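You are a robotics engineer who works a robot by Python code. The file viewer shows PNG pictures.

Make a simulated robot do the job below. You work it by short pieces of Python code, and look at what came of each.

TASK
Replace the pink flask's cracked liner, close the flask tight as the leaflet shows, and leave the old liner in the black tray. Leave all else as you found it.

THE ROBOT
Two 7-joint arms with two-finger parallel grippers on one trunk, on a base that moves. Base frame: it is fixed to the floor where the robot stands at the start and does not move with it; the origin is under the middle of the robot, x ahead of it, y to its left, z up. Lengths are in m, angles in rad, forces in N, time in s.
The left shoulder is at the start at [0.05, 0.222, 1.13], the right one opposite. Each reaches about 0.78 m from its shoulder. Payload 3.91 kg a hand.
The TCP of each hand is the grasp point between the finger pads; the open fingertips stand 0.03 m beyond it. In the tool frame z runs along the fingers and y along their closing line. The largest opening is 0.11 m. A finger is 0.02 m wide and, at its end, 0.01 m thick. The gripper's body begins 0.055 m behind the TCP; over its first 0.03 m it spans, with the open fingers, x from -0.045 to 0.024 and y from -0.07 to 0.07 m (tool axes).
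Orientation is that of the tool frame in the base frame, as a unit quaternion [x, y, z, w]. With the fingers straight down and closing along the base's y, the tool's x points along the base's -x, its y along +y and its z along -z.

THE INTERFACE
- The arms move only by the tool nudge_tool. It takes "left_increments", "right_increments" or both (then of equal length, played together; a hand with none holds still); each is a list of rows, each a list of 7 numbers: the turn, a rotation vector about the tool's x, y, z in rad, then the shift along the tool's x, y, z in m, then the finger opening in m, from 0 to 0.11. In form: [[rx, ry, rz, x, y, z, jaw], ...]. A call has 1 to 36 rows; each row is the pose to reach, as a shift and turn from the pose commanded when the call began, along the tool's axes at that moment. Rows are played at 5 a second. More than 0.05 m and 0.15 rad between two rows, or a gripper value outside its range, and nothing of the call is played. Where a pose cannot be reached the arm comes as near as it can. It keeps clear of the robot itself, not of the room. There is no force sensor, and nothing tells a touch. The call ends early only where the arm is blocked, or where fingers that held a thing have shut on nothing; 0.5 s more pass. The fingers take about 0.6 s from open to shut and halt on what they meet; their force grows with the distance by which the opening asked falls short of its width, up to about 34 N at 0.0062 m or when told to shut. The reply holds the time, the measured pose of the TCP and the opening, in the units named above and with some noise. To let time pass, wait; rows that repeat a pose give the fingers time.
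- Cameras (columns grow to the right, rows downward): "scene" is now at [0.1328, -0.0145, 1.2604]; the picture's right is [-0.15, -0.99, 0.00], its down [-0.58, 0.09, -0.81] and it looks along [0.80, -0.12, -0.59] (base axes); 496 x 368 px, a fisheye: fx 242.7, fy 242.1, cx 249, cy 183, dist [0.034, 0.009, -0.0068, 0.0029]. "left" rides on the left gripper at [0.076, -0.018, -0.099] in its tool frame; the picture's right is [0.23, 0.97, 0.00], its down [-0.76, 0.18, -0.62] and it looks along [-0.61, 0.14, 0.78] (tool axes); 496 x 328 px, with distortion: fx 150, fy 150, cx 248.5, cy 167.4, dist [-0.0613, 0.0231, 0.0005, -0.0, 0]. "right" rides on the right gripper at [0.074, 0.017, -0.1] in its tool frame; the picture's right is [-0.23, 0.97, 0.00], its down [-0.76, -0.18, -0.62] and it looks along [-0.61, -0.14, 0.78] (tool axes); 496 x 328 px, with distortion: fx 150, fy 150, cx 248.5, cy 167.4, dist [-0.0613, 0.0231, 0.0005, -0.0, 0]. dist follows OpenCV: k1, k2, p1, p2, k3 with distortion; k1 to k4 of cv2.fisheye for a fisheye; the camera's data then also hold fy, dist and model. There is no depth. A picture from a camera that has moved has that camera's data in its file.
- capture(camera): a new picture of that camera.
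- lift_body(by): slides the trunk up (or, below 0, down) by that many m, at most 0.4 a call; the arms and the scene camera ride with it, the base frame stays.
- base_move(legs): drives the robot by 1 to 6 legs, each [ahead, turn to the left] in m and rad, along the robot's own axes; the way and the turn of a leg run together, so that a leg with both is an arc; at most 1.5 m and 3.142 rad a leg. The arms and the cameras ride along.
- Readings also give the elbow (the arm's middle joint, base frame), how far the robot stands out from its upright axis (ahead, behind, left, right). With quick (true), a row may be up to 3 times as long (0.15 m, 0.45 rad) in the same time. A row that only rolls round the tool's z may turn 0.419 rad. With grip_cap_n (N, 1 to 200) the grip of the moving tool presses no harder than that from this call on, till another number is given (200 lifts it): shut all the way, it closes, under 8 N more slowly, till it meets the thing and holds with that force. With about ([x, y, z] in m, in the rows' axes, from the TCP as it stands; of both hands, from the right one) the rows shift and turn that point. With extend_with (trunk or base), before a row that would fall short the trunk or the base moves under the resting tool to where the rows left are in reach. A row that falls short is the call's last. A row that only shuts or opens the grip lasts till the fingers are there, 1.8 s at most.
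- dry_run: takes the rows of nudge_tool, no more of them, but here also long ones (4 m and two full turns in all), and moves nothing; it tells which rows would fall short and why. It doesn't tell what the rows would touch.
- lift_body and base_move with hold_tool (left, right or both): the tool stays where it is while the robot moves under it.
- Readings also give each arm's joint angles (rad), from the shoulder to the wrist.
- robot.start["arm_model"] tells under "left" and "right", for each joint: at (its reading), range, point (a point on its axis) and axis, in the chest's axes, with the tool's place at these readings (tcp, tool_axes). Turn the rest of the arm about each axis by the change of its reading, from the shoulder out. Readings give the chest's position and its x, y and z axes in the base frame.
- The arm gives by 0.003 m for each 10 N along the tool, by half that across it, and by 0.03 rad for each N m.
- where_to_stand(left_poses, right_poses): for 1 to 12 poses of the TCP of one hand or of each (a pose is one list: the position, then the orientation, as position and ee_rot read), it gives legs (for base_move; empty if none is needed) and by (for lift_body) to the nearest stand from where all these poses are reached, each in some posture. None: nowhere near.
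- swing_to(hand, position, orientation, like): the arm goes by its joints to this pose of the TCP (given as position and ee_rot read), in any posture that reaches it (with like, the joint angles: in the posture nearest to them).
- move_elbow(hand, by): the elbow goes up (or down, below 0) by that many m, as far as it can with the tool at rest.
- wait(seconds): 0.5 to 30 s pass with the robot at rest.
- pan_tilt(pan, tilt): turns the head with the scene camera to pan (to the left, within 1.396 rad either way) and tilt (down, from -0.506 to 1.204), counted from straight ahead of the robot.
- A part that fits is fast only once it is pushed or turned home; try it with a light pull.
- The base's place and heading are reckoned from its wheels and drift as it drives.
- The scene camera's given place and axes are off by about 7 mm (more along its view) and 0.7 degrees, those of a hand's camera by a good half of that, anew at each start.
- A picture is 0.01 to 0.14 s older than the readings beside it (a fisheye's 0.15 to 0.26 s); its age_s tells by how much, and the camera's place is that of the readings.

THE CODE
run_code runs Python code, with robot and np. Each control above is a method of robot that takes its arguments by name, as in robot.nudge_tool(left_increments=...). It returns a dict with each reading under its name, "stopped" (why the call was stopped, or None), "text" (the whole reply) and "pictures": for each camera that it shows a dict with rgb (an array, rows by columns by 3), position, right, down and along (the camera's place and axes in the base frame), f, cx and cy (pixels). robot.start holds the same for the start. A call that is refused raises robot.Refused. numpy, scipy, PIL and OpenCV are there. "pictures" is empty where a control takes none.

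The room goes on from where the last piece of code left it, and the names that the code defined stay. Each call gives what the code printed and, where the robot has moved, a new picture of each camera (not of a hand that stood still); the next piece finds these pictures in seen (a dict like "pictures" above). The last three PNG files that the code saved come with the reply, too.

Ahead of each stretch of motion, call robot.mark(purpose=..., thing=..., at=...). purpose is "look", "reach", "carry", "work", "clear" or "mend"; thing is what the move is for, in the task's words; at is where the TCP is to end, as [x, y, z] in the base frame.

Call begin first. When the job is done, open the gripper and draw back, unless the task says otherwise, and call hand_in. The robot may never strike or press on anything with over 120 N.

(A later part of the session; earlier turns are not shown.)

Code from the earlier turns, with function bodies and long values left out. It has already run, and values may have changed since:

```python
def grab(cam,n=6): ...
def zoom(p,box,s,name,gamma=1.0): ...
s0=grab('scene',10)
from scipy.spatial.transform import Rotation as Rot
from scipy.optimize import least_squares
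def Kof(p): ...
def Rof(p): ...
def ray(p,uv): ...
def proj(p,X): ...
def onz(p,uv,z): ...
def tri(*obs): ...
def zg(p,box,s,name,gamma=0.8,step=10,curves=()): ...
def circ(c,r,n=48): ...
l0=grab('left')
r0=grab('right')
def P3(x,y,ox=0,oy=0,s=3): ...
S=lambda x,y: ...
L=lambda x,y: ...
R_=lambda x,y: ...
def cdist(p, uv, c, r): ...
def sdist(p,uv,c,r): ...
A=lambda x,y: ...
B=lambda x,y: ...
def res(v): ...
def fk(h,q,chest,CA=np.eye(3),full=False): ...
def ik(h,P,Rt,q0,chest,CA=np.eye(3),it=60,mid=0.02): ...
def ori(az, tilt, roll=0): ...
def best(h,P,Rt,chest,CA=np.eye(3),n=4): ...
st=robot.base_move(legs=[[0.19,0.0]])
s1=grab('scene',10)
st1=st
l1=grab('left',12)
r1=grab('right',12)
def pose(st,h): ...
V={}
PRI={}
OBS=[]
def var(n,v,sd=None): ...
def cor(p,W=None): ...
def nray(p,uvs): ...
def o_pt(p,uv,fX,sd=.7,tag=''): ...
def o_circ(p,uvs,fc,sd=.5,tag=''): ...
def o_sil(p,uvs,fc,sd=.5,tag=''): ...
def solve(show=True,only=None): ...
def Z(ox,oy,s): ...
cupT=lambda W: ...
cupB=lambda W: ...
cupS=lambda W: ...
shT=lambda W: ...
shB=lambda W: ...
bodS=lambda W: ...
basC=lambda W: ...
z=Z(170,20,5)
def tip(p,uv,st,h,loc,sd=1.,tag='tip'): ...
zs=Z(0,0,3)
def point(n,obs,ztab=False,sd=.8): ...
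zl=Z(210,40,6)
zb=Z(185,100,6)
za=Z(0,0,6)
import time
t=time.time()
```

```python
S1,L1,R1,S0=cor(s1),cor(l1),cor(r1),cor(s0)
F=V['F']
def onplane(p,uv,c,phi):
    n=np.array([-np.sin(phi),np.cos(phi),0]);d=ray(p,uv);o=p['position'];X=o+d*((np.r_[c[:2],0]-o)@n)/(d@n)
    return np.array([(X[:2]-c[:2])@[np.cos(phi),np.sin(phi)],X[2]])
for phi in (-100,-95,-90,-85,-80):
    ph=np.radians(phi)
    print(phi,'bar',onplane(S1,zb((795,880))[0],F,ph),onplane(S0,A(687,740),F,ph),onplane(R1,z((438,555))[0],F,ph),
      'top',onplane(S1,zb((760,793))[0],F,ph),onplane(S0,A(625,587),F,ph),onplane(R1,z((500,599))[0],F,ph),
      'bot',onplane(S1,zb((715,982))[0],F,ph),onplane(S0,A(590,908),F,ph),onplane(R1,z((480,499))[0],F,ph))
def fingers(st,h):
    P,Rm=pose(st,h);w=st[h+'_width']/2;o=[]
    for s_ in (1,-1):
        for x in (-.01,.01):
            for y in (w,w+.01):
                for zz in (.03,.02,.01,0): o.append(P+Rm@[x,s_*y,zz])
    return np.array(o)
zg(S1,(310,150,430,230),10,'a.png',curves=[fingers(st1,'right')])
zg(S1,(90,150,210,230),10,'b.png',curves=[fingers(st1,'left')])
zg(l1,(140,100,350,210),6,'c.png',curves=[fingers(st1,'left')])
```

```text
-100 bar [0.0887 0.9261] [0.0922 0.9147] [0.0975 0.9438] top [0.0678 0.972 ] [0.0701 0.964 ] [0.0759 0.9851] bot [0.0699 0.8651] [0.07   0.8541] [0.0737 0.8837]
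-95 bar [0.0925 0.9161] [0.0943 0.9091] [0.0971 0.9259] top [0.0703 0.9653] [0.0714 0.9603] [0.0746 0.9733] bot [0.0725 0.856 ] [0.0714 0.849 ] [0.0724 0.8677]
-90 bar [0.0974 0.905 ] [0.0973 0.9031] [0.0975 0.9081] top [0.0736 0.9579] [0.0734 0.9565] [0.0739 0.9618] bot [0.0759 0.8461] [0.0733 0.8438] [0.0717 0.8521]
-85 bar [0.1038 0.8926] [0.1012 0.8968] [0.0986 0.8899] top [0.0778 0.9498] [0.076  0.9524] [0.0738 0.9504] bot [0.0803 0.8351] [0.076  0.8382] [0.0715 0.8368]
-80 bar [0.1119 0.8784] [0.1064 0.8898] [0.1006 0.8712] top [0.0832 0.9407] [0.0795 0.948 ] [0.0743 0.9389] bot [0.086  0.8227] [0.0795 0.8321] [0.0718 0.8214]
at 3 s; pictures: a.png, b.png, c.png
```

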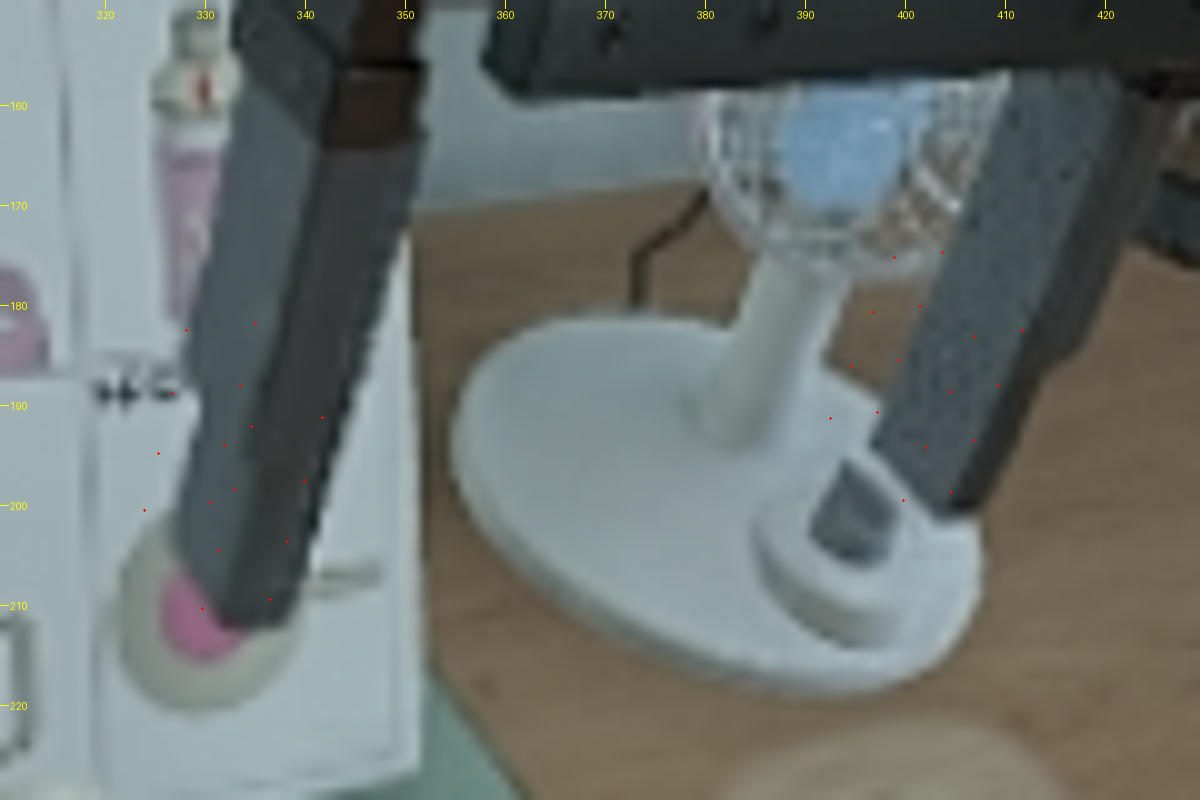

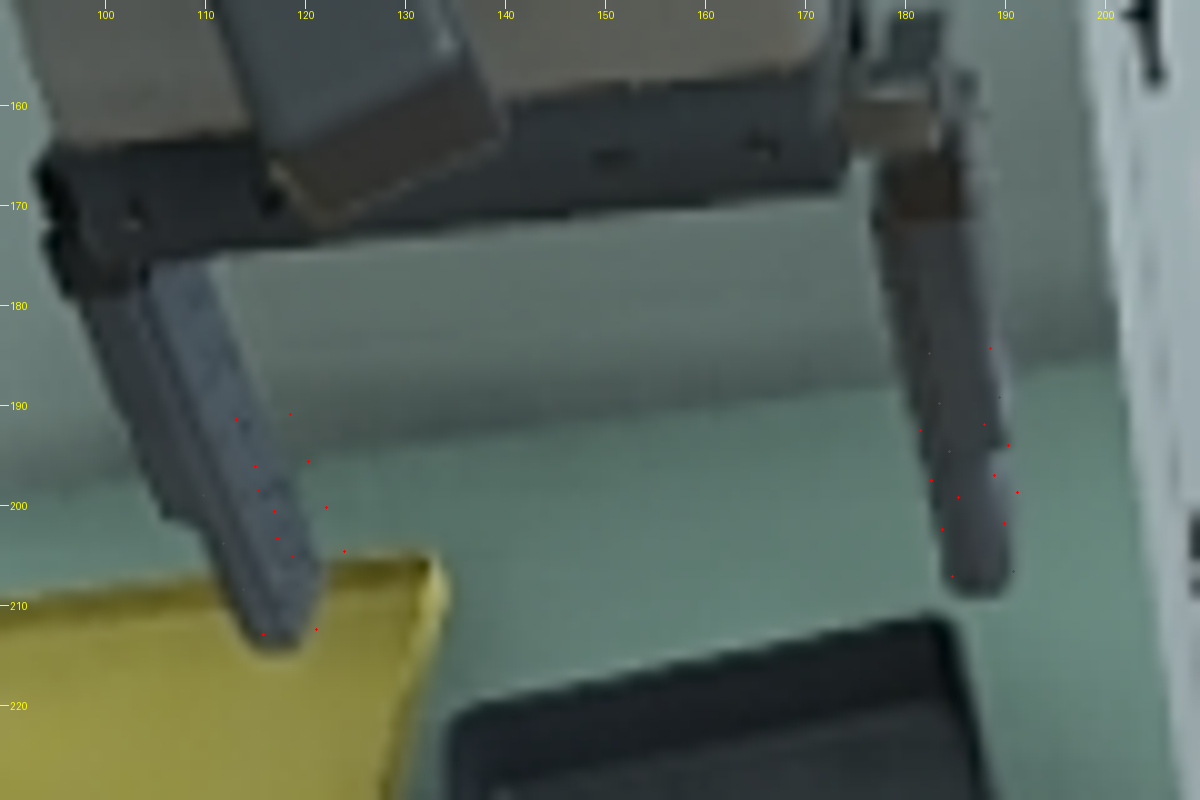

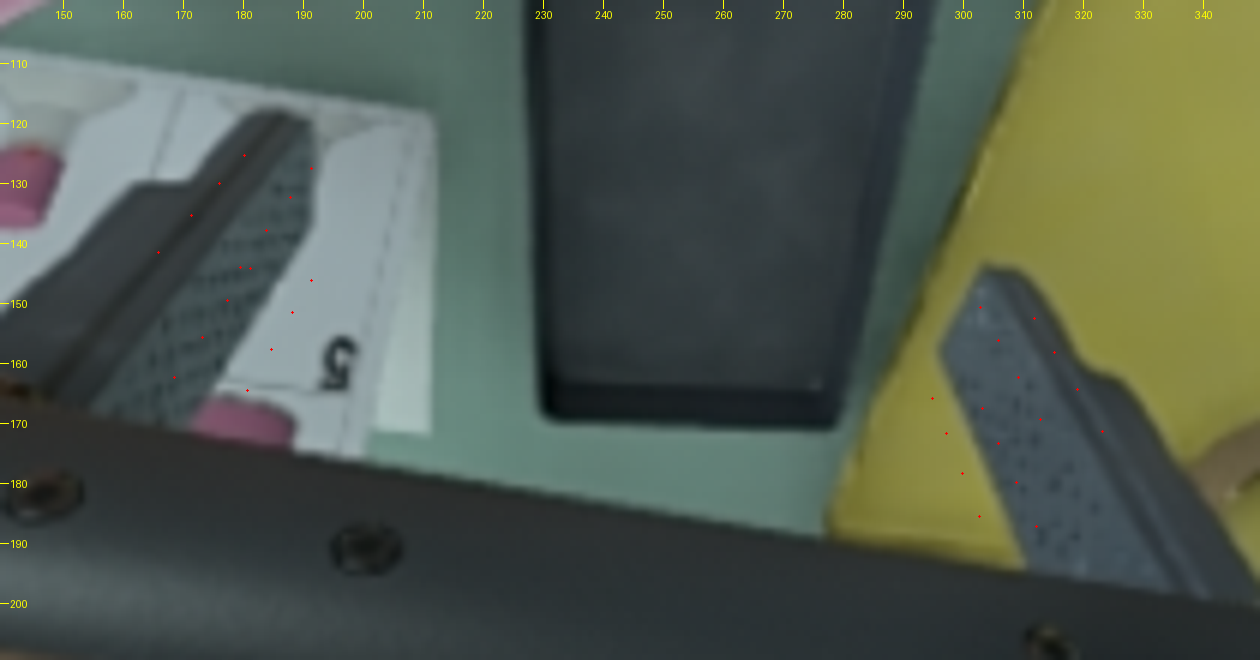

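```python
OBS[:]=[o for o in OBS if 'tip' not in o[0]]
var('fg',[0,.03,.01],[.004,.003,.0007]);var('scr',[.024,.045,.025,-.062],[.002,.02,.02,.01])
def tool_pt(p,uv,st,h,fl,sd=1.,tag='tip'):
    P,Rm=pose(st,h);o_pt(p,uv,lambda W:P+Rm@np.array(fl(W)),sd,tag)
def ft(sx,y): return lambda W:[W['fg'][0]+sx*W['fg'][2],y,W['fg'][1]]
def sc(k,s_): return lambda W:[W['scr'][0],s_*W['scr'][k],W['scr'][3]]
zc=Z(140,100,6)
for xy,a in [((985,264),(1,.055)),((938,352),(-1,.055)),((315,118),(1,-.055)),((315,225),(-1,-.055))]: tool_pt(l1,zc(xy)[0],st1,'left',ft(*a),1,'ltip')
for xy,a in [((688,498),(1,.055)),((688,597),(-1,.055)),((102,625),(1,-.055)),((143,700),(-1,-.055))]: tool_pt(r1,z(xy)[0],st1,'right',ft(*a),1,'rtip')
za_=Z(310,150,10);zb_=Z(90,150,10)
for xy,a in [((255,630),(1,.06)),((955,520),(1,-.06)),((868,445),(-1,-.055)),((172,545),(-1,.065))]: tool_pt(s1,za_(xy)[0],st1,'right',ft(*a),1,'srtip')
for xy,a in [((275,657),(1,.06)),((978,600),(1,-.06)),((324,570),(-1,.055))]: tool_pt(s1,zb_(xy)[0],st1,'left',ft(*a),1,'sltip')
for uv,a in [(za((883,1094))[0],(1,-1)),(za((1207,1149))[0],(2,-1)),(zl((632,1010))[0],(2,1)),(zl((862,1043))[0],(1,1))]: tool_pt(l1,uv,st1,'left',sc(*a),1,'lscr')
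for uv,a in [(z((960,858))[0],(1,1)),(z((659,905))[0],(2,1)),(P3(530,656),(2,-1)),(P3(405,672),(1,-1))]: tool_pt(r1,uv,st1,'right',sc(*a),1,'rscr')
for xy,a in [((135,213),(1,1)),((610,157),(2,-1)),((763,143),(1,-1))]: tool_pt(s1,zb_(xy)[0],st1,'left',sc(*a),1,'slscr')
for uv,a in [(zb((1120,318))[0],(1,1)),(P3(1160,457),(2,1))]: tool_pt(s1,uv,st1,'right',sc(*a),1,'srscr')
solve()
```

```text
cs [ 0.0029  0.0039 -0.0003 -0.0003 -0.0002 -0.0005] +- [1.3 2.  2.  3.5 3.3 2.3]
cl [-0.0008  0.0067 -0.0006 -0.0076  0.0035 -0.0066] +- [0.5 1.6 2.  3.6 3.4 3. ]
cr [-0.0015 -0.0007  0.0064 -0.0175  0.0102  0.007 ] +- [0.5 1.6 2.  4.  3.8 3.3]
b0 [ 0.0073 -0.0011  0.    ] +- [1.5 1.9 3. ]
F [ 0.6216 -0.1194] +- [1.9 0.6]
zt [0.8033] +- [4.]
cup [1.0882 1.0282 0.029 ] +- [2.3 2.4 0.3]
sh [0.9905 0.9762 0.0581] +- [2.5 2.6 0.4]
body [0.0548 0.0561] +- [0.4 1. ]
corner [ 0.5542 -0.4342] +- [3.1 3.2]
leafBR [ 0.7473 -0.4011  0.7993] +- [7.8 6.  9.1]
leafBL [0.7174 0.0188 0.8094] +- [4.5 1.6 6.2]
leafTL [0.8668 0.0262 1.0661] +- [16.8  2.2  7.2]
green [ 0.8363 -0.2343  0.9822] +- [4.6 2.7 3.8]
green2 [ 0.8655 -0.2689  1.0259] +- [5.1 3.1 3.7]
pinkdot [ 0.7726 -0.3261  0.8595] +- [4.1 2.9 4.6]
fl5 [ 0.575  -0.1461  0.9291] +- [2.4 1.  3.3]
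fl3 [ 0.5707 -0.1285  0.8986] +- [2.3 1.  3.2]
fl4 [ 0.5702 -0.1143  0.9156] +- [2.4 1.  3.2]
yFL [0.5411 0.5773 0.8242] +- [ 5.9 12.2  9.3]
yBR [0.9238 0.271  0.8213] +- [16.8 10.1 15.4]
ntop [0.8099 0.4983 1.0442] +- [12.5 16.   7.7]
fg [0.0014 0.0293 0.0096] +- [1.6 2.  0.4]
scr [ 0.0248  0.0447  0.0244 -0.0638] +- [1.5 0.7 0.4 2. ]
  res s1cupT [ 0.6 -1.1 -3.7  1.4]
  res  [-3.4]
  res s1shT [ 0.2 -1.1 -2.4]
  res  [-2.1]
  res fl3 [-0.5 -3.1]
  res fl4 [-1.5 -3.3]
at 3 s; pictures: none, as the robot has not moved
```

```python
from scipy.spatial.transform import Slerp
from scipy.ndimage import uniform_filter1d
CMD={}
def sync(h,s=None):
    s=s or st;P,Rm=pose(s,h);CMD[h]=[P,Rm,CMD[h][2] if h in CMD else .11]
def dense(h,wps,v,w,blend,start=None):
    P,Rm,j=start or CMD[h];Ps=[np.array(P)];Rs=[Rm];Js=[j];T=[0]
    for wp in wps:
        p,r,jj=(list(wp)+[None]*3)[:3];vv=wp[3] if len(wp)>3 else v
        p=Ps[-1] if p is None else np.array(p,float);r=Rs[-1] if r is None else r;jj=Js[-1] if jj is None else jj
        T.append(T[-1]+max(np.linalg.norm(p-Ps[-1])/vv,Rot.from_matrix(Rs[-1].T@r).magnitude()/w,.02));Ps.append(p);Rs.append(r);Js.append(jj)
    t=np.linspace(0,T[-1],600);X=np.array([np.interp(t,T,c) for c in np.c_[np.array(Ps),Js].T]).T
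    Q=Slerp(T,Rot.from_matrix(np.array(Rs)))(np.clip(t,0,T[-1])).as_quat()
    for i in range(1,len(Q)):
        if Q[i]@Q[i-1]<0:Q[i]*=-1
    Y=np.c_[X,Q]
    if len(T)>2 and blend>0:
        k=int(min(blend,T[1],T[-1]-T[-2])/t[1])
        if k>1:
            E=np.r_[2*Y[0]-Y[k:0:-1],Y,2*Y[-1]-Y[-2:-k-2:-1]];Y=uniform_filter1d(E,2*k+1,axis=0)[k:-k]
    return T[-1],Y
def plan(left=None,right=None,v=.2,w=.68,blend=.35,n=None):
    D={h:dense(h,wp,v,w,blend) for h,wp in (('left',left),('right',right)) if wp}
    T=max(d[0] for d in D.values());n=n or max(1,int(np.ceil(T/.2+(1.2 if T>.25 else 0))))
    sp=np.ones(n)
    if n>=3: sp[0]=sp[-1]=.45
    u=np.cumsum(sp)/sp.sum();out={}
    for h,(T_,Y) in D.items():
        y=np.array([np.interp(u,np.linspace(0,1,len(Y)),c) for c in Y.T]).T
        out[h]=[(r[:3],Rot.from_quat(r[4:]).as_matrix(),float(np.clip(r[3],0,.11))) for r in y]
    return out
def rows(h,ps):
    P,Rm,_=CMD[h];return [[*map(float,Rot.from_matrix(Rm.T@r).as_rotvec()),*map(float,Rm.T@(p-P)),float(j)] for p,r,j in ps]
def report():
    for h in ('left','right'):
        P,Rm=pose(st,h);print(h,P,'err mm',np.round((P-CMD[h][0])*1000,1),'rot err',np.round(Rot.from_matrix(Rm@CMD[h][1].T).as_rotvec(),3),'w',st[h+'_width'],'q',np.round(st[h+'_joint angles'],2))
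    print('t',st['clock'],'chest',st['chest position'],'stopped',st['stopped'])
def play(pl,quiet=False,**kw):
    global st
    n=len(next(iter(pl.values())))
    for a in range(0,n,36):
        st=robot.nudge_tool(**{h+'_increments':rows(h,ps[a:a+36]) for h,ps in pl.items()},**kw)
        for h,ps in pl.items(): CMD[h]=list(ps[a:a+36][-1])
        if st['stopped']: print(st['text']);break
    if not quiet: report()
    return st['stopped'] is None
def dry(pl):
    print(robot.dry_run(**{h+'_increments':rows(h,ps[:36]) for h,ps in pl.items()})['text'])
def box(x,y,z,n=4): return np.array(np.meshgrid(*[np.linspace(*a,n) for a in (x,y,z)])).reshape(3,-1).T
def handpts(h,j):
    s_=-1 if h=='left' else 1
    return np.r_[box((-.01,.01),(j/2,j/2+.015),(-.055,.03)),box((-.01,.01),(-j/2-.015,-j/2),(-.055,.03)),box((-.045,.03),(-.072,.072),(-.11,-.055),6),box((.05,.105),(s_*.018-.025,s_*.018+.025),(-.135,-.08)),box((-.045,.045),(-.045,.045),(-.23,-.11))]
def clear(pl):
    F=V['F'];zt=V['zt'][0];a,b,c=V['leafBL'],V['leafBR'],V['leafTL'];lf=np.array([a+(b-a)*u+(c-a)*v for u in np.linspace(0,1,40) for v in np.linspace(0,1,30)])
    from scipy.spatial import cKDTree;kd=cKDTree(lf)
    for h,ps in pl.items():
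        X=np.concatenate([p+handpts(h,j)@r.T for p,r,j in ps]);rr=np.linalg.norm(X[:,:2]-F,axis=1)
        cyl=lambda r,z:np.hypot(np.maximum(rr-r,0),np.maximum(X[:,2]-z,0)).min()
        print(h,len(ps),'rows; clear body %.3f cup %.3f leaflet %.3f table %.3f'%(cyl(.058,.99),cyl(.029,1.088),kd.query(X)[0].min(),X[:,2].min()-zt))
sync('left');sync('right');F=V['F'].copy()
hphi=-89;hd=np.array([np.cos(np.radians(hphi)),np.sin(np.radians(hphi))]);RH=ori(hphi+180,90,180)
pl=plan(left=[([.624,.03,1.14],ori(-4,0),.10),([*F,1.15],ori(-10,0),.09)],right=[([.575,-.285,1.06],Slerp([0,1],Rot.from_matrix([CMD['right'][1],RH]))(.5).as_matrix(),.08),([*(F+hd*.17),.955],RH,.055)])
clear(pl);dry(pl)
```

```text
left 17 rows; clear body 0.110 cup 0.025 leaflet 0.201 table 0.264
right 17 rows; clear body 0.069 cup 0.051 leaflet 0.094 table 0.107
every row is in reach
at 3 s; pictures: scene
```

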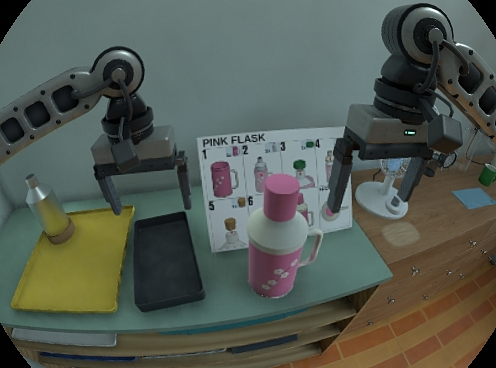

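```python
robot.mark(purpose='reach',thing="pink flask's handle and cup",at=[float(x) for x in pl['right'][-1][0]])
play(pl)
def G(c,n=6):
    p=grab({'s':'scene','l':'left','r':'right'}[c],n);p['cam']=c;p['ep']=1;return p
s2,l2,r2=G('s'),G('l'),G('r');st2=st
def model(): return [circ(f(V)[:3],f(V)[3]) for f in (cupT,cupB,shT,shB,basC)]
zg(cor(s2),(220,110,380,310),6,'a.png',curves=model()+[fingers(st,'left'),fingers(st,'right')])
zg(cor(l2),(150,30,350,210),6,'b.png',curves=model())
zg(cor(r2),(150,0,350,210),6,'c.png',curves=model())
```

```text
left [ 0.6191 -0.1195  1.1502] err mm [-2.5 -0.1  0.2] rot err [ 0.006 -0.005 -0.002] w 0.0906 q [ 1.86 -0.2  -1.44  1.02 -1.36  1.78 -2.05]
right [ 0.6242 -0.2889  0.9566] err mm [-0.4  0.5  1.6] rot err [ 0.    -0.004 -0.005] w 0.0549 q [ 0.82  1.04 -1.23  1.11 -0.18  1.54 -2.02]
t 6.5 chest [0.1902, -0.0011, 1.1925] stopped None
at 6 s; pictures: scene, right, left, a.png, b.png, c.png
```

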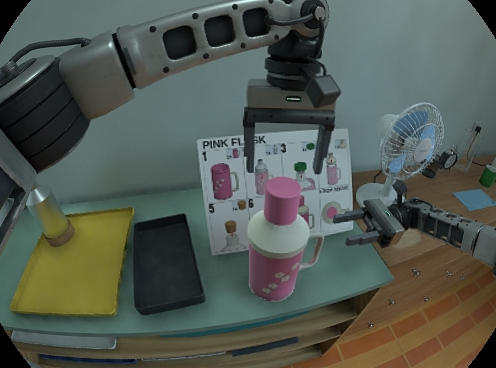

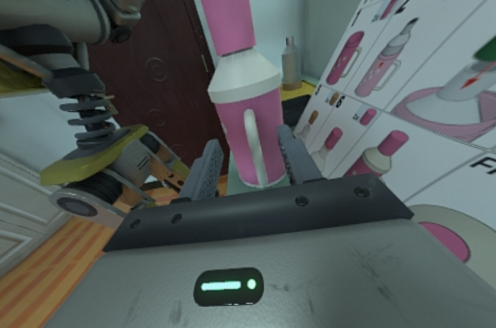

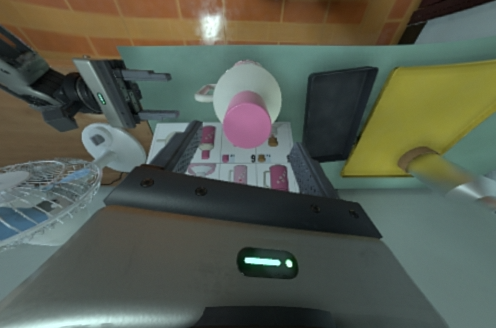

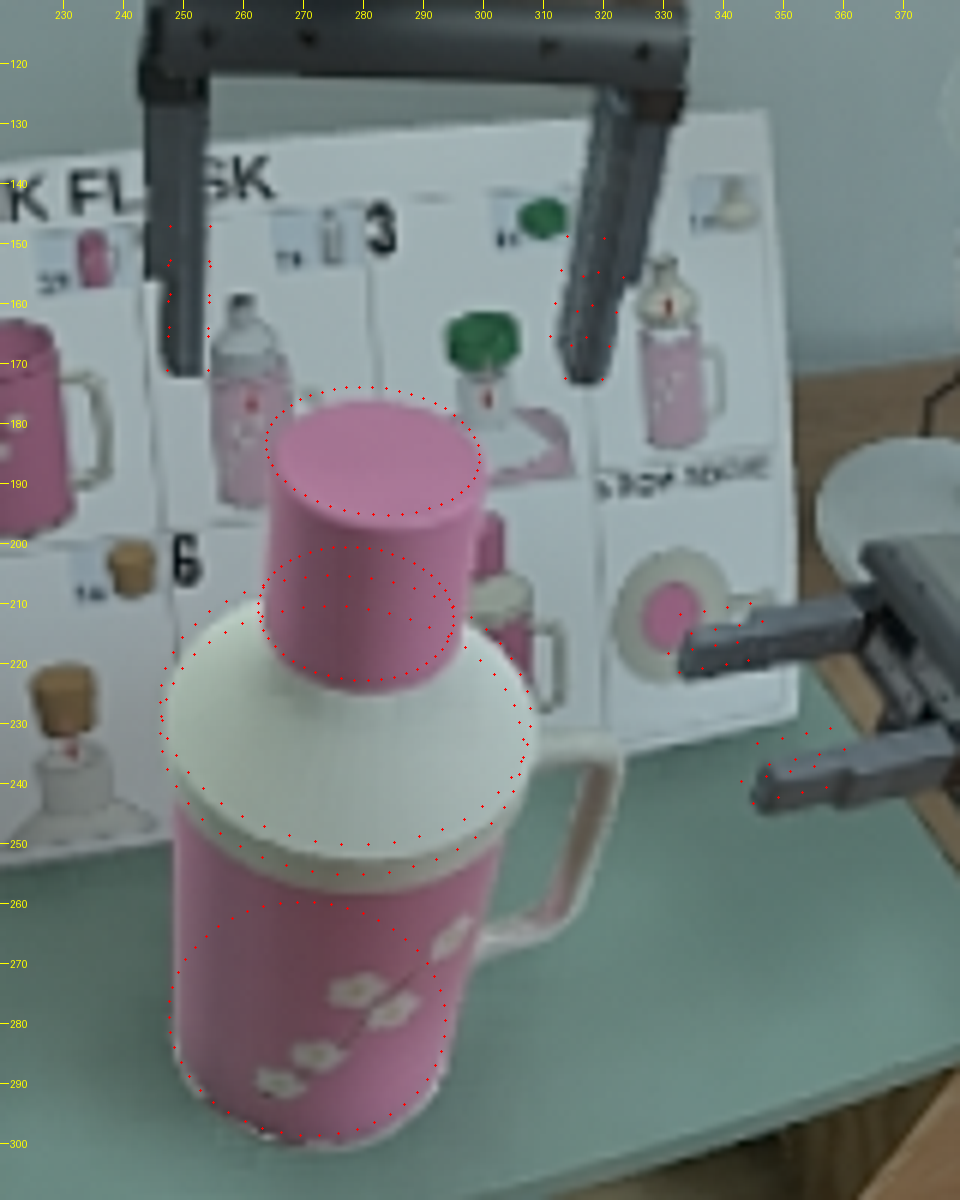

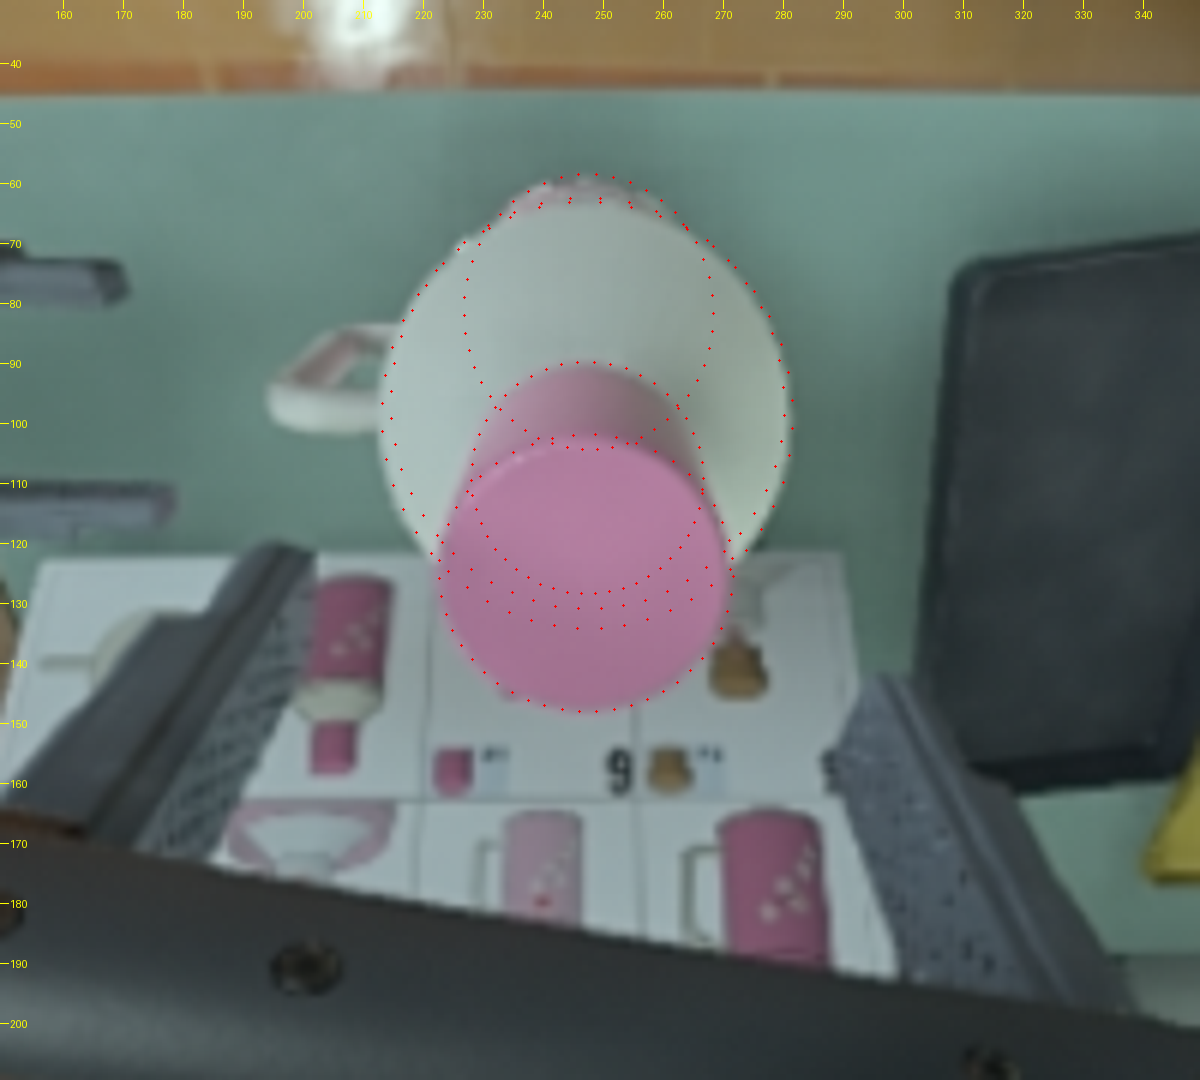

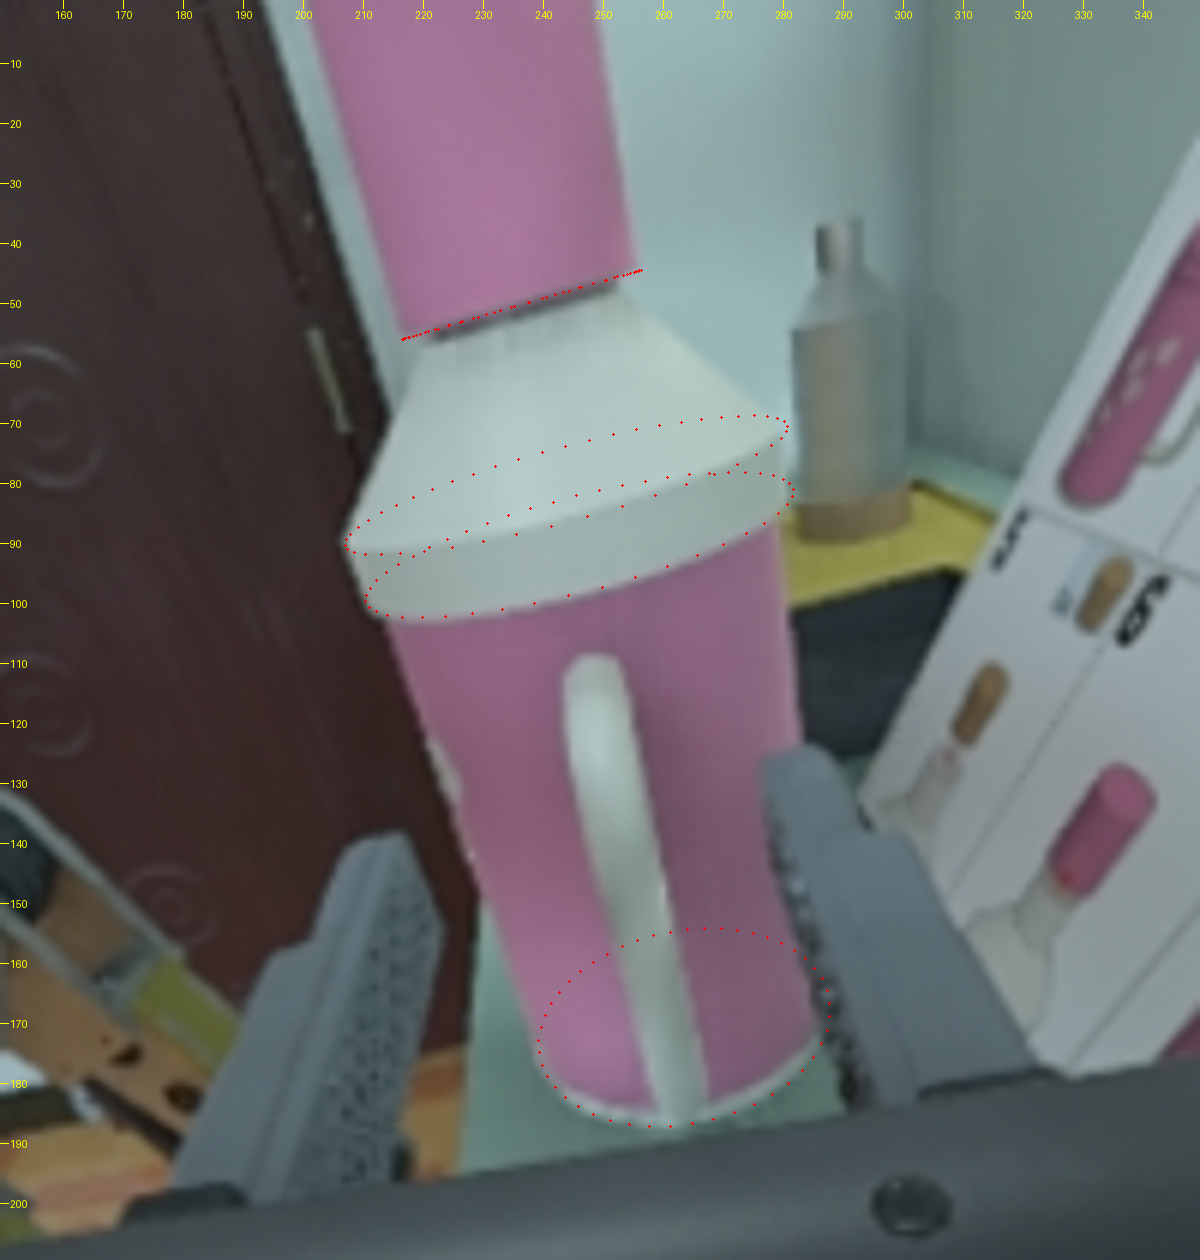

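```python
def cor(p,W=None):
    W=W or V; c=W['c'+p['cam']]
    if 'own' in p: c=c+W[p['own']]
    R0=Rof(p);q=dict(p)
    R1=R0@Rot.from_rotvec(c[3:]).as_matrix();pos=np.array(p['position'])+R0@c[:3]
    if p['ep']==0:
        Z=Rot.from_rotvec([0,0,W['b0'][2]]).as_matrix();R1=Z@R1;pos=Z@pos+[W['b0'][0],W['b0'][1],0]
    q['position']=pos;q['right'],q['down'],q['along']=R1.T;return q
s1['own']='os1';var('os1',np.zeros(6),[.003]*3+[.003]*3)
z=Z(220,110,6)
o_circ(s2,z((270,460),(486,465),(378,528),(378,401)),cupT,tag='s2cupT');o_circ(s2,z((368,692)),cupB,tag='s2cupB');o_sil(s2,z((266,580),(469,580)),cupS)
o_circ(s2,z((162,720),(538,730),(350,859)),shT,tag='s2shT');o_circ(s2,z((350,891)),shB,tag='s2shB')
o_sil(s2,z((174,860),(172,1000),(499,860),(463,1010)),bodS,tag='s2bod');o_circ(s2,z((320,1150),(190,1090),(430,1100)),basC,tag='s2base')
for xy,a in [((183,377),(1,.050)),((585,384),(1,-.050))]: tool_pt(s2,z(xy)[0],st2,'left',ft(*a),.7,'s2ltip')
for xy,a in [((210,37),(1,1)),((308,37),(2,1)),((548,47),(2,-1)),((643,51),(1,-1))]: tool_pt(s2,z(xy)[0],st2,'left',sc(*a),.7,'s2lscr')
for n,xy in dict(fl5=(452,937),fl3=(391,1011),fl4=(357,990),green=(484,341),green2=(542,218),pinkdot=(671,616),leafBR=(797,716)).items(): o_pt(s2,z(xy)[0],lambda W,n=n:W[n],.5,'s2'+n)
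z=Z(150,30,6)
o_circ(l2,z((436,570),(730,575),(585,712),(585,438)),cupT,tag='l2cupT');o_circ(l2,z((585,363)),cupB,tag='l2cupB');o_circ(l2,z((378,430),(791,420)),shT,tag='l2shT');o_circ(l2,z((585,177)),basC)
for n,xy in dict(leafBL=(843,553),leafBR=(43,560)).items(): o_pt(l2,z(xy)[0],lambda W,n=n:W[n],.7,'l2'+n)
hl2=z((330,411))[0]
z=Z(150,0,6)
o_sil(r2,z((325,60),(390,290),(603,60),(632,240)),cupS,tag='r2cupS');o_sil(r2,z((354,570),(791,460)),lambda W:(*W['F'],W['sh'][2]),tag='r2shS');o_circ(r2,z((600,591)),shB,tag='r2shB')
o_sil(r2,z((405,680),(515,990),(786,580),(800,720)),bodS,tag='r2bod');o_circ(r2,z((600,1118),(750,1107)),basC,tag='r2base')
o_pt(r2,z((520,303))[0],lambda W:np.r_[W['F'],W['cup'][1]],.7,'r2cupB')
o_pt(r2,z((839,220))[0],lambda W:W['ntop'],.7,'r2ntop')
solve()
F=V['F'].copy();R2=cor(r2)
for xy,rr in [((593,680),.06),((605,770),.088),((632,870),.097),((665,1030),.097)]:
    d=ray(R2,z(xy)[0]);X=R2['position']+d*(F[1]-rr-R2['position'][1])/d[1];print(X,np.degrees(np.arctan2(*(X[:2]-F)[::-1])))
print(onz(cor(l2),hl2,.957))
```

```text
cs [ 0.0052  0.0022  0.0042  0.0029 -0.0047  0.0005] +- [1.1 1.4 1.4 2.6 3.  2.4]
cl [-0.0008  0.0071 -0.0023 -0.0042  0.0046 -0.0066] +- [0.4 0.7 1.  2.7 2.5 1.9]
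cr [-0.0016 -0.0004  0.0047 -0.0161  0.0084  0.004 ] +- [0.4 0.8 1.1 2.6 2.3 2.5]
b0 [ 0.0017 -0.0007 -0.0012] +- [1.  1.8 2.9]
F [ 0.6206 -0.12  ] +- [0.5 0.4]
zt [0.8047] +- [1.7]
cup [1.0887 1.029  0.0288] +- [0.9 0.9 0.2]
sh [0.9914 0.9767 0.0582] +- [0.9 0.7 0.3]
body [0.055  0.0567] +- [0.3 0.8]
corner [ 0.5515 -0.4341] +- [2.2 2.2]
leafBR [ 0.7467 -0.4027  0.7987] +- [4.7 4.2 6. ]
leafBL [0.7161 0.0185 0.8096] +- [2.9 1.4 4. ]
leafTL [0.8512 0.0246 1.0715] +- [15.9  2.1  6.4]
green [ 0.8344 -0.2346  0.9823] +- [3.5 2.2 2.4]
green2 [ 0.8632 -0.2684  1.0262] +- [4.1 2.5 2.3]
pinkdot [ 0.7711 -0.326   0.8604] +- [2.8 2.1 2.9]
fl5 [ 0.573  -0.1467  0.9301] +- [1.4 0.8 2. ]
fl3 [ 0.5674 -0.1289  0.8994] +- [1.2 0.7 1.6]
fl4 [ 0.5671 -0.115   0.917 ] +- [1.3 0.7 1.8]
yFL [0.5382 0.5748 0.8277] +- [ 5.3 11.5  8.7]
yBR [0.9245 0.2729 0.8176] +- [16.   9.9 14.8]
ntop [0.8296 0.5246 1.0314] +- [5.4 8.3 3.7]
fg [0.0025 0.028  0.0095] +- [0.8 1.1 0.4]
scr [ 0.0253  0.045   0.0246 -0.065 ] +- [0.9 0.5 0.3 1. ]
os1 [-0.0008 -0.0004 -0.0052 -0.01    0.003  -0.0012] +- [1.1 1.2 1.3 2.7 2.4 2.1]
  res s1cupT [ 0.7 -0.9 -3.2  0.9]
  res  [-2.4]
  res sltip [ 0.1 -2. ]
  res sltip [-0.3 -2.3]
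[ 0.6225 -0.18    0.9585] -88.1948287786551
[ 0.623 -0.208  0.949] -88.4163100846469
[ 0.6246 -0.217   0.9294] -87.6505457530226
[ 0.6236 -0.217   0.883 ] -88.2407409286977
[ 0.6241 -0.2006  0.957 ]
at 6 s; pictures: none, as the robot has not moved
```

```python
sync('left');sync('right')
hphi=-88;hd=np.array([np.cos(np.radians(hphi)),np.sin(np.radians(hphi))]);RH=ori(hphi+180,90,180);PH=np.r_[F+hd*.094,.951]
def mark(p,t,at): robot.mark(purpose=p,thing=t,at=[float(x) for x in at])
def jaw(h,j,n=1,**kw):
    P,Rm,_=CMD[h];return play({h:[(P,Rm,j)]*n},**kw)
mark('reach',"pink flask's handle and cup",PH)
play(plan(left=[([*F,1.072],ori(-10,0),.08)],right=[(PH,RH,.04)],v=.09))
jaw('right',0)
s3,l3,r3=G('s'),G('l'),G('r')
zg(cor(s3),(220,110,380,310),5,'a.png',curves=model())
zg(cor(r3),(130,0,370,220),5,'c.png',curves=model())
```

```text
left [ 0.6206 -0.1191  1.0715] err mm [ 0.   0.9 -0.5] rot err [-0.008  0.001  0.   ] w 0.081 q [ 1.72 -0.16 -1.52  1.15 -1.44  1.64 -2.  ]
right [ 0.6215 -0.2141  0.9519] err mm [-2.4 -0.1  0.9] rot err [ 0.    -0.002  0.003] w 0.0411 q [ 0.83  0.99 -1.27  1.29 -0.18  1.33 -2.01]
t 8.3 chest [0.19, -0.0015, 1.1913] stopped None
left [ 0.6206 -0.1192  1.0716] err mm [ 0.   0.8 -0.4] rot err [-0.01   0.001  0.   ] w 0.081 q [ 1.72 -0.15 -1.52  1.15 -1.44  1.64 -2.  ]
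right [ 0.6217 -0.2142  0.9519] err mm [-2.2 -0.2  0.9] rot err [0.002 0.004 0.003] w 0.014 q [ 0.83  0.99 -1.28  1.29 -0.18  1.33 -2.  ]
t 8.8 chest [0.19, -0.0016, 1.1913] stopped None
at 9 s; pictures: scene, right, left, a.png, c.png
```

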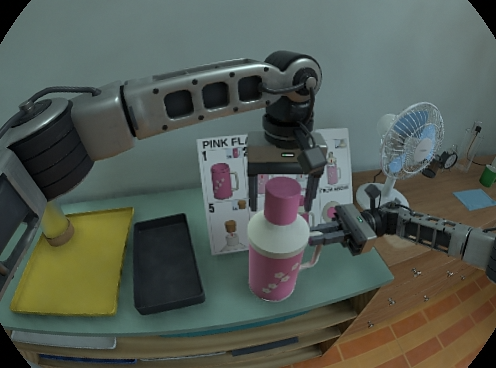

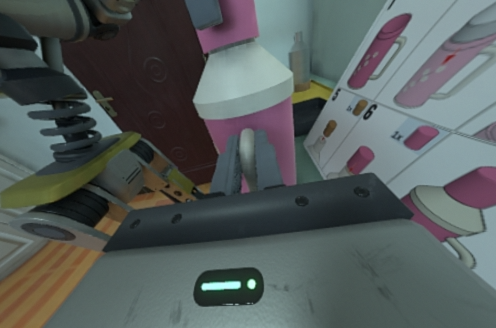

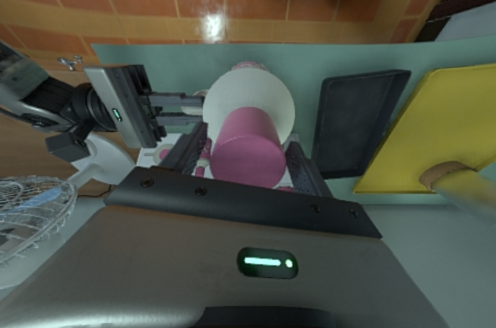

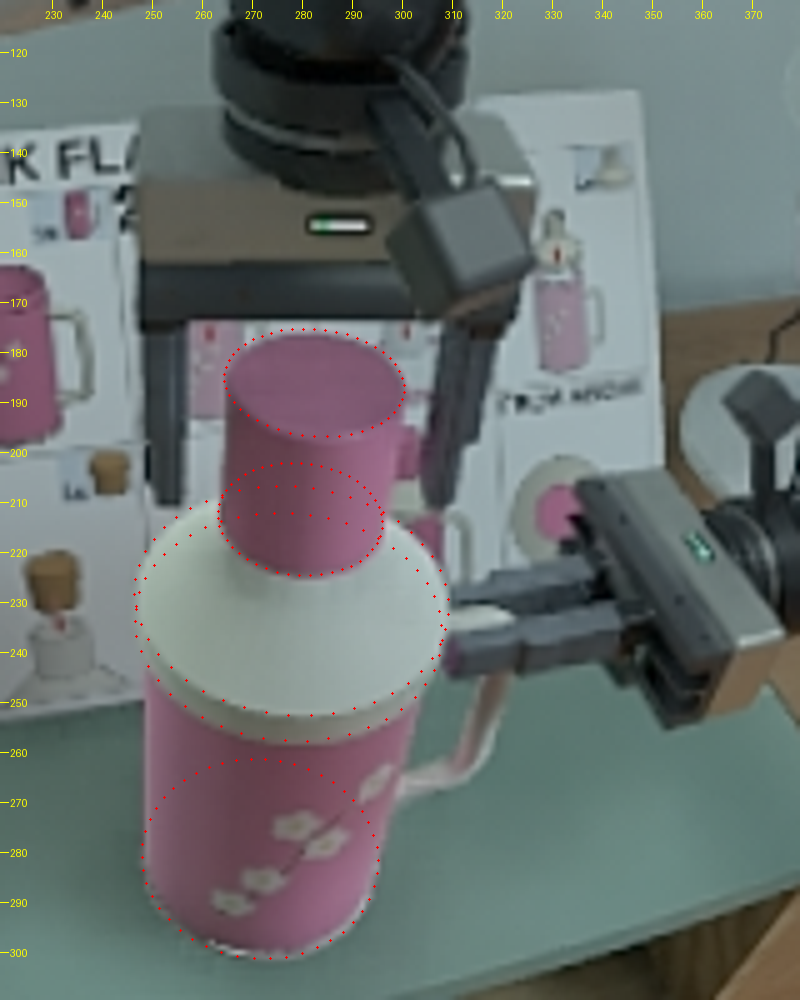

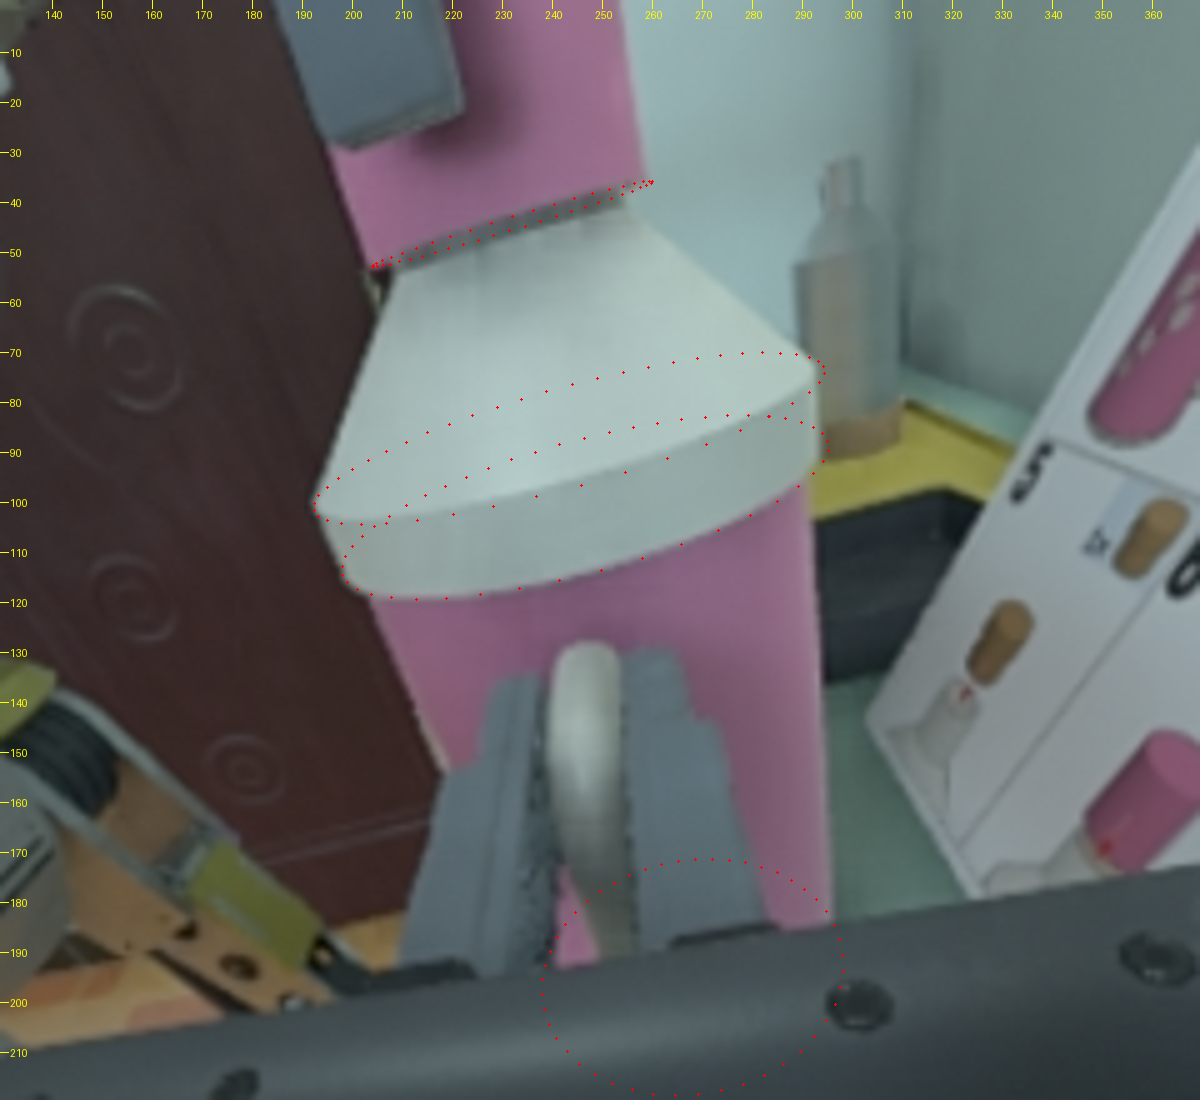

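```python
sync('right')
mark('work',"flask's cup",[*F,1.092])
jaw('left',0,grip_cap_n=20)
cupGrip=st['left_position'][2]
play(plan(left=[([*F,1.090],ori(0,0))],v=.025))
s4,l4,r4=G('s',3),G('l',3),G('r',3)
def look(extra=(),sb=(220,130,360,310),lb=(150,50,350,210),rb=(150,0,330,150),n=4,m=True):
    global ps_,pl_,pr_
    ps_,pl_,pr_=G('s',n),G('l',n),G('r',n);cv=list(extra)+([circ(basC(V)[:3],basC(V)[3]),circ(shB(V)[:3],shB(V)[3])] if m else [])
    zg(cor(ps_),sb,6,'a.png',curves=cv);zg(cor(pl_),lb,6,'b.png',curves=cv);zg(cor(pr_),rb,6,'c.png',curves=cv)
    return ps_,pl_,pr_
look();
```

```text
left [ 0.6196 -0.1196  1.0723] err mm [-1.   0.4  0.3] rot err [-0.01   0.001  0.   ] w 0.0573 q [ 1.72 -0.16 -1.52  1.15 -1.44  1.64 -2.  ]
right [ 0.6217 -0.214   0.9519] err mm [0.  0.2 0. ] rot err [-0.     0.002 -0.002] w 0.014 q [ 0.83  0.99 -1.28  1.29 -0.18  1.33 -2.  ]
t 10.0 chest [0.1901, -0.0016, 1.1913] stopped None
left [ 0.6204 -0.1203  1.082 ] err mm [-0.2 -0.3 -8. ] rot err [ 0.014  0.002 -0.014] w 0.057 q [ 1.75 -0.18 -1.52  1.11 -1.42  1.67 -1.85]
right [ 0.6241 -0.2114  0.9594] err mm [2.4 2.8 7.5] rot err [ 0.025 -0.005  0.017] w 0.0139 q [ 0.84  0.98 -1.27  1.28 -0.17  1.35 -2.  ]
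t 11.3 chest [0.1904, -0.0017, 1.1913] stopped None
at 11 s; pictures: scene, right, left, a.png, b.png, c.png
```

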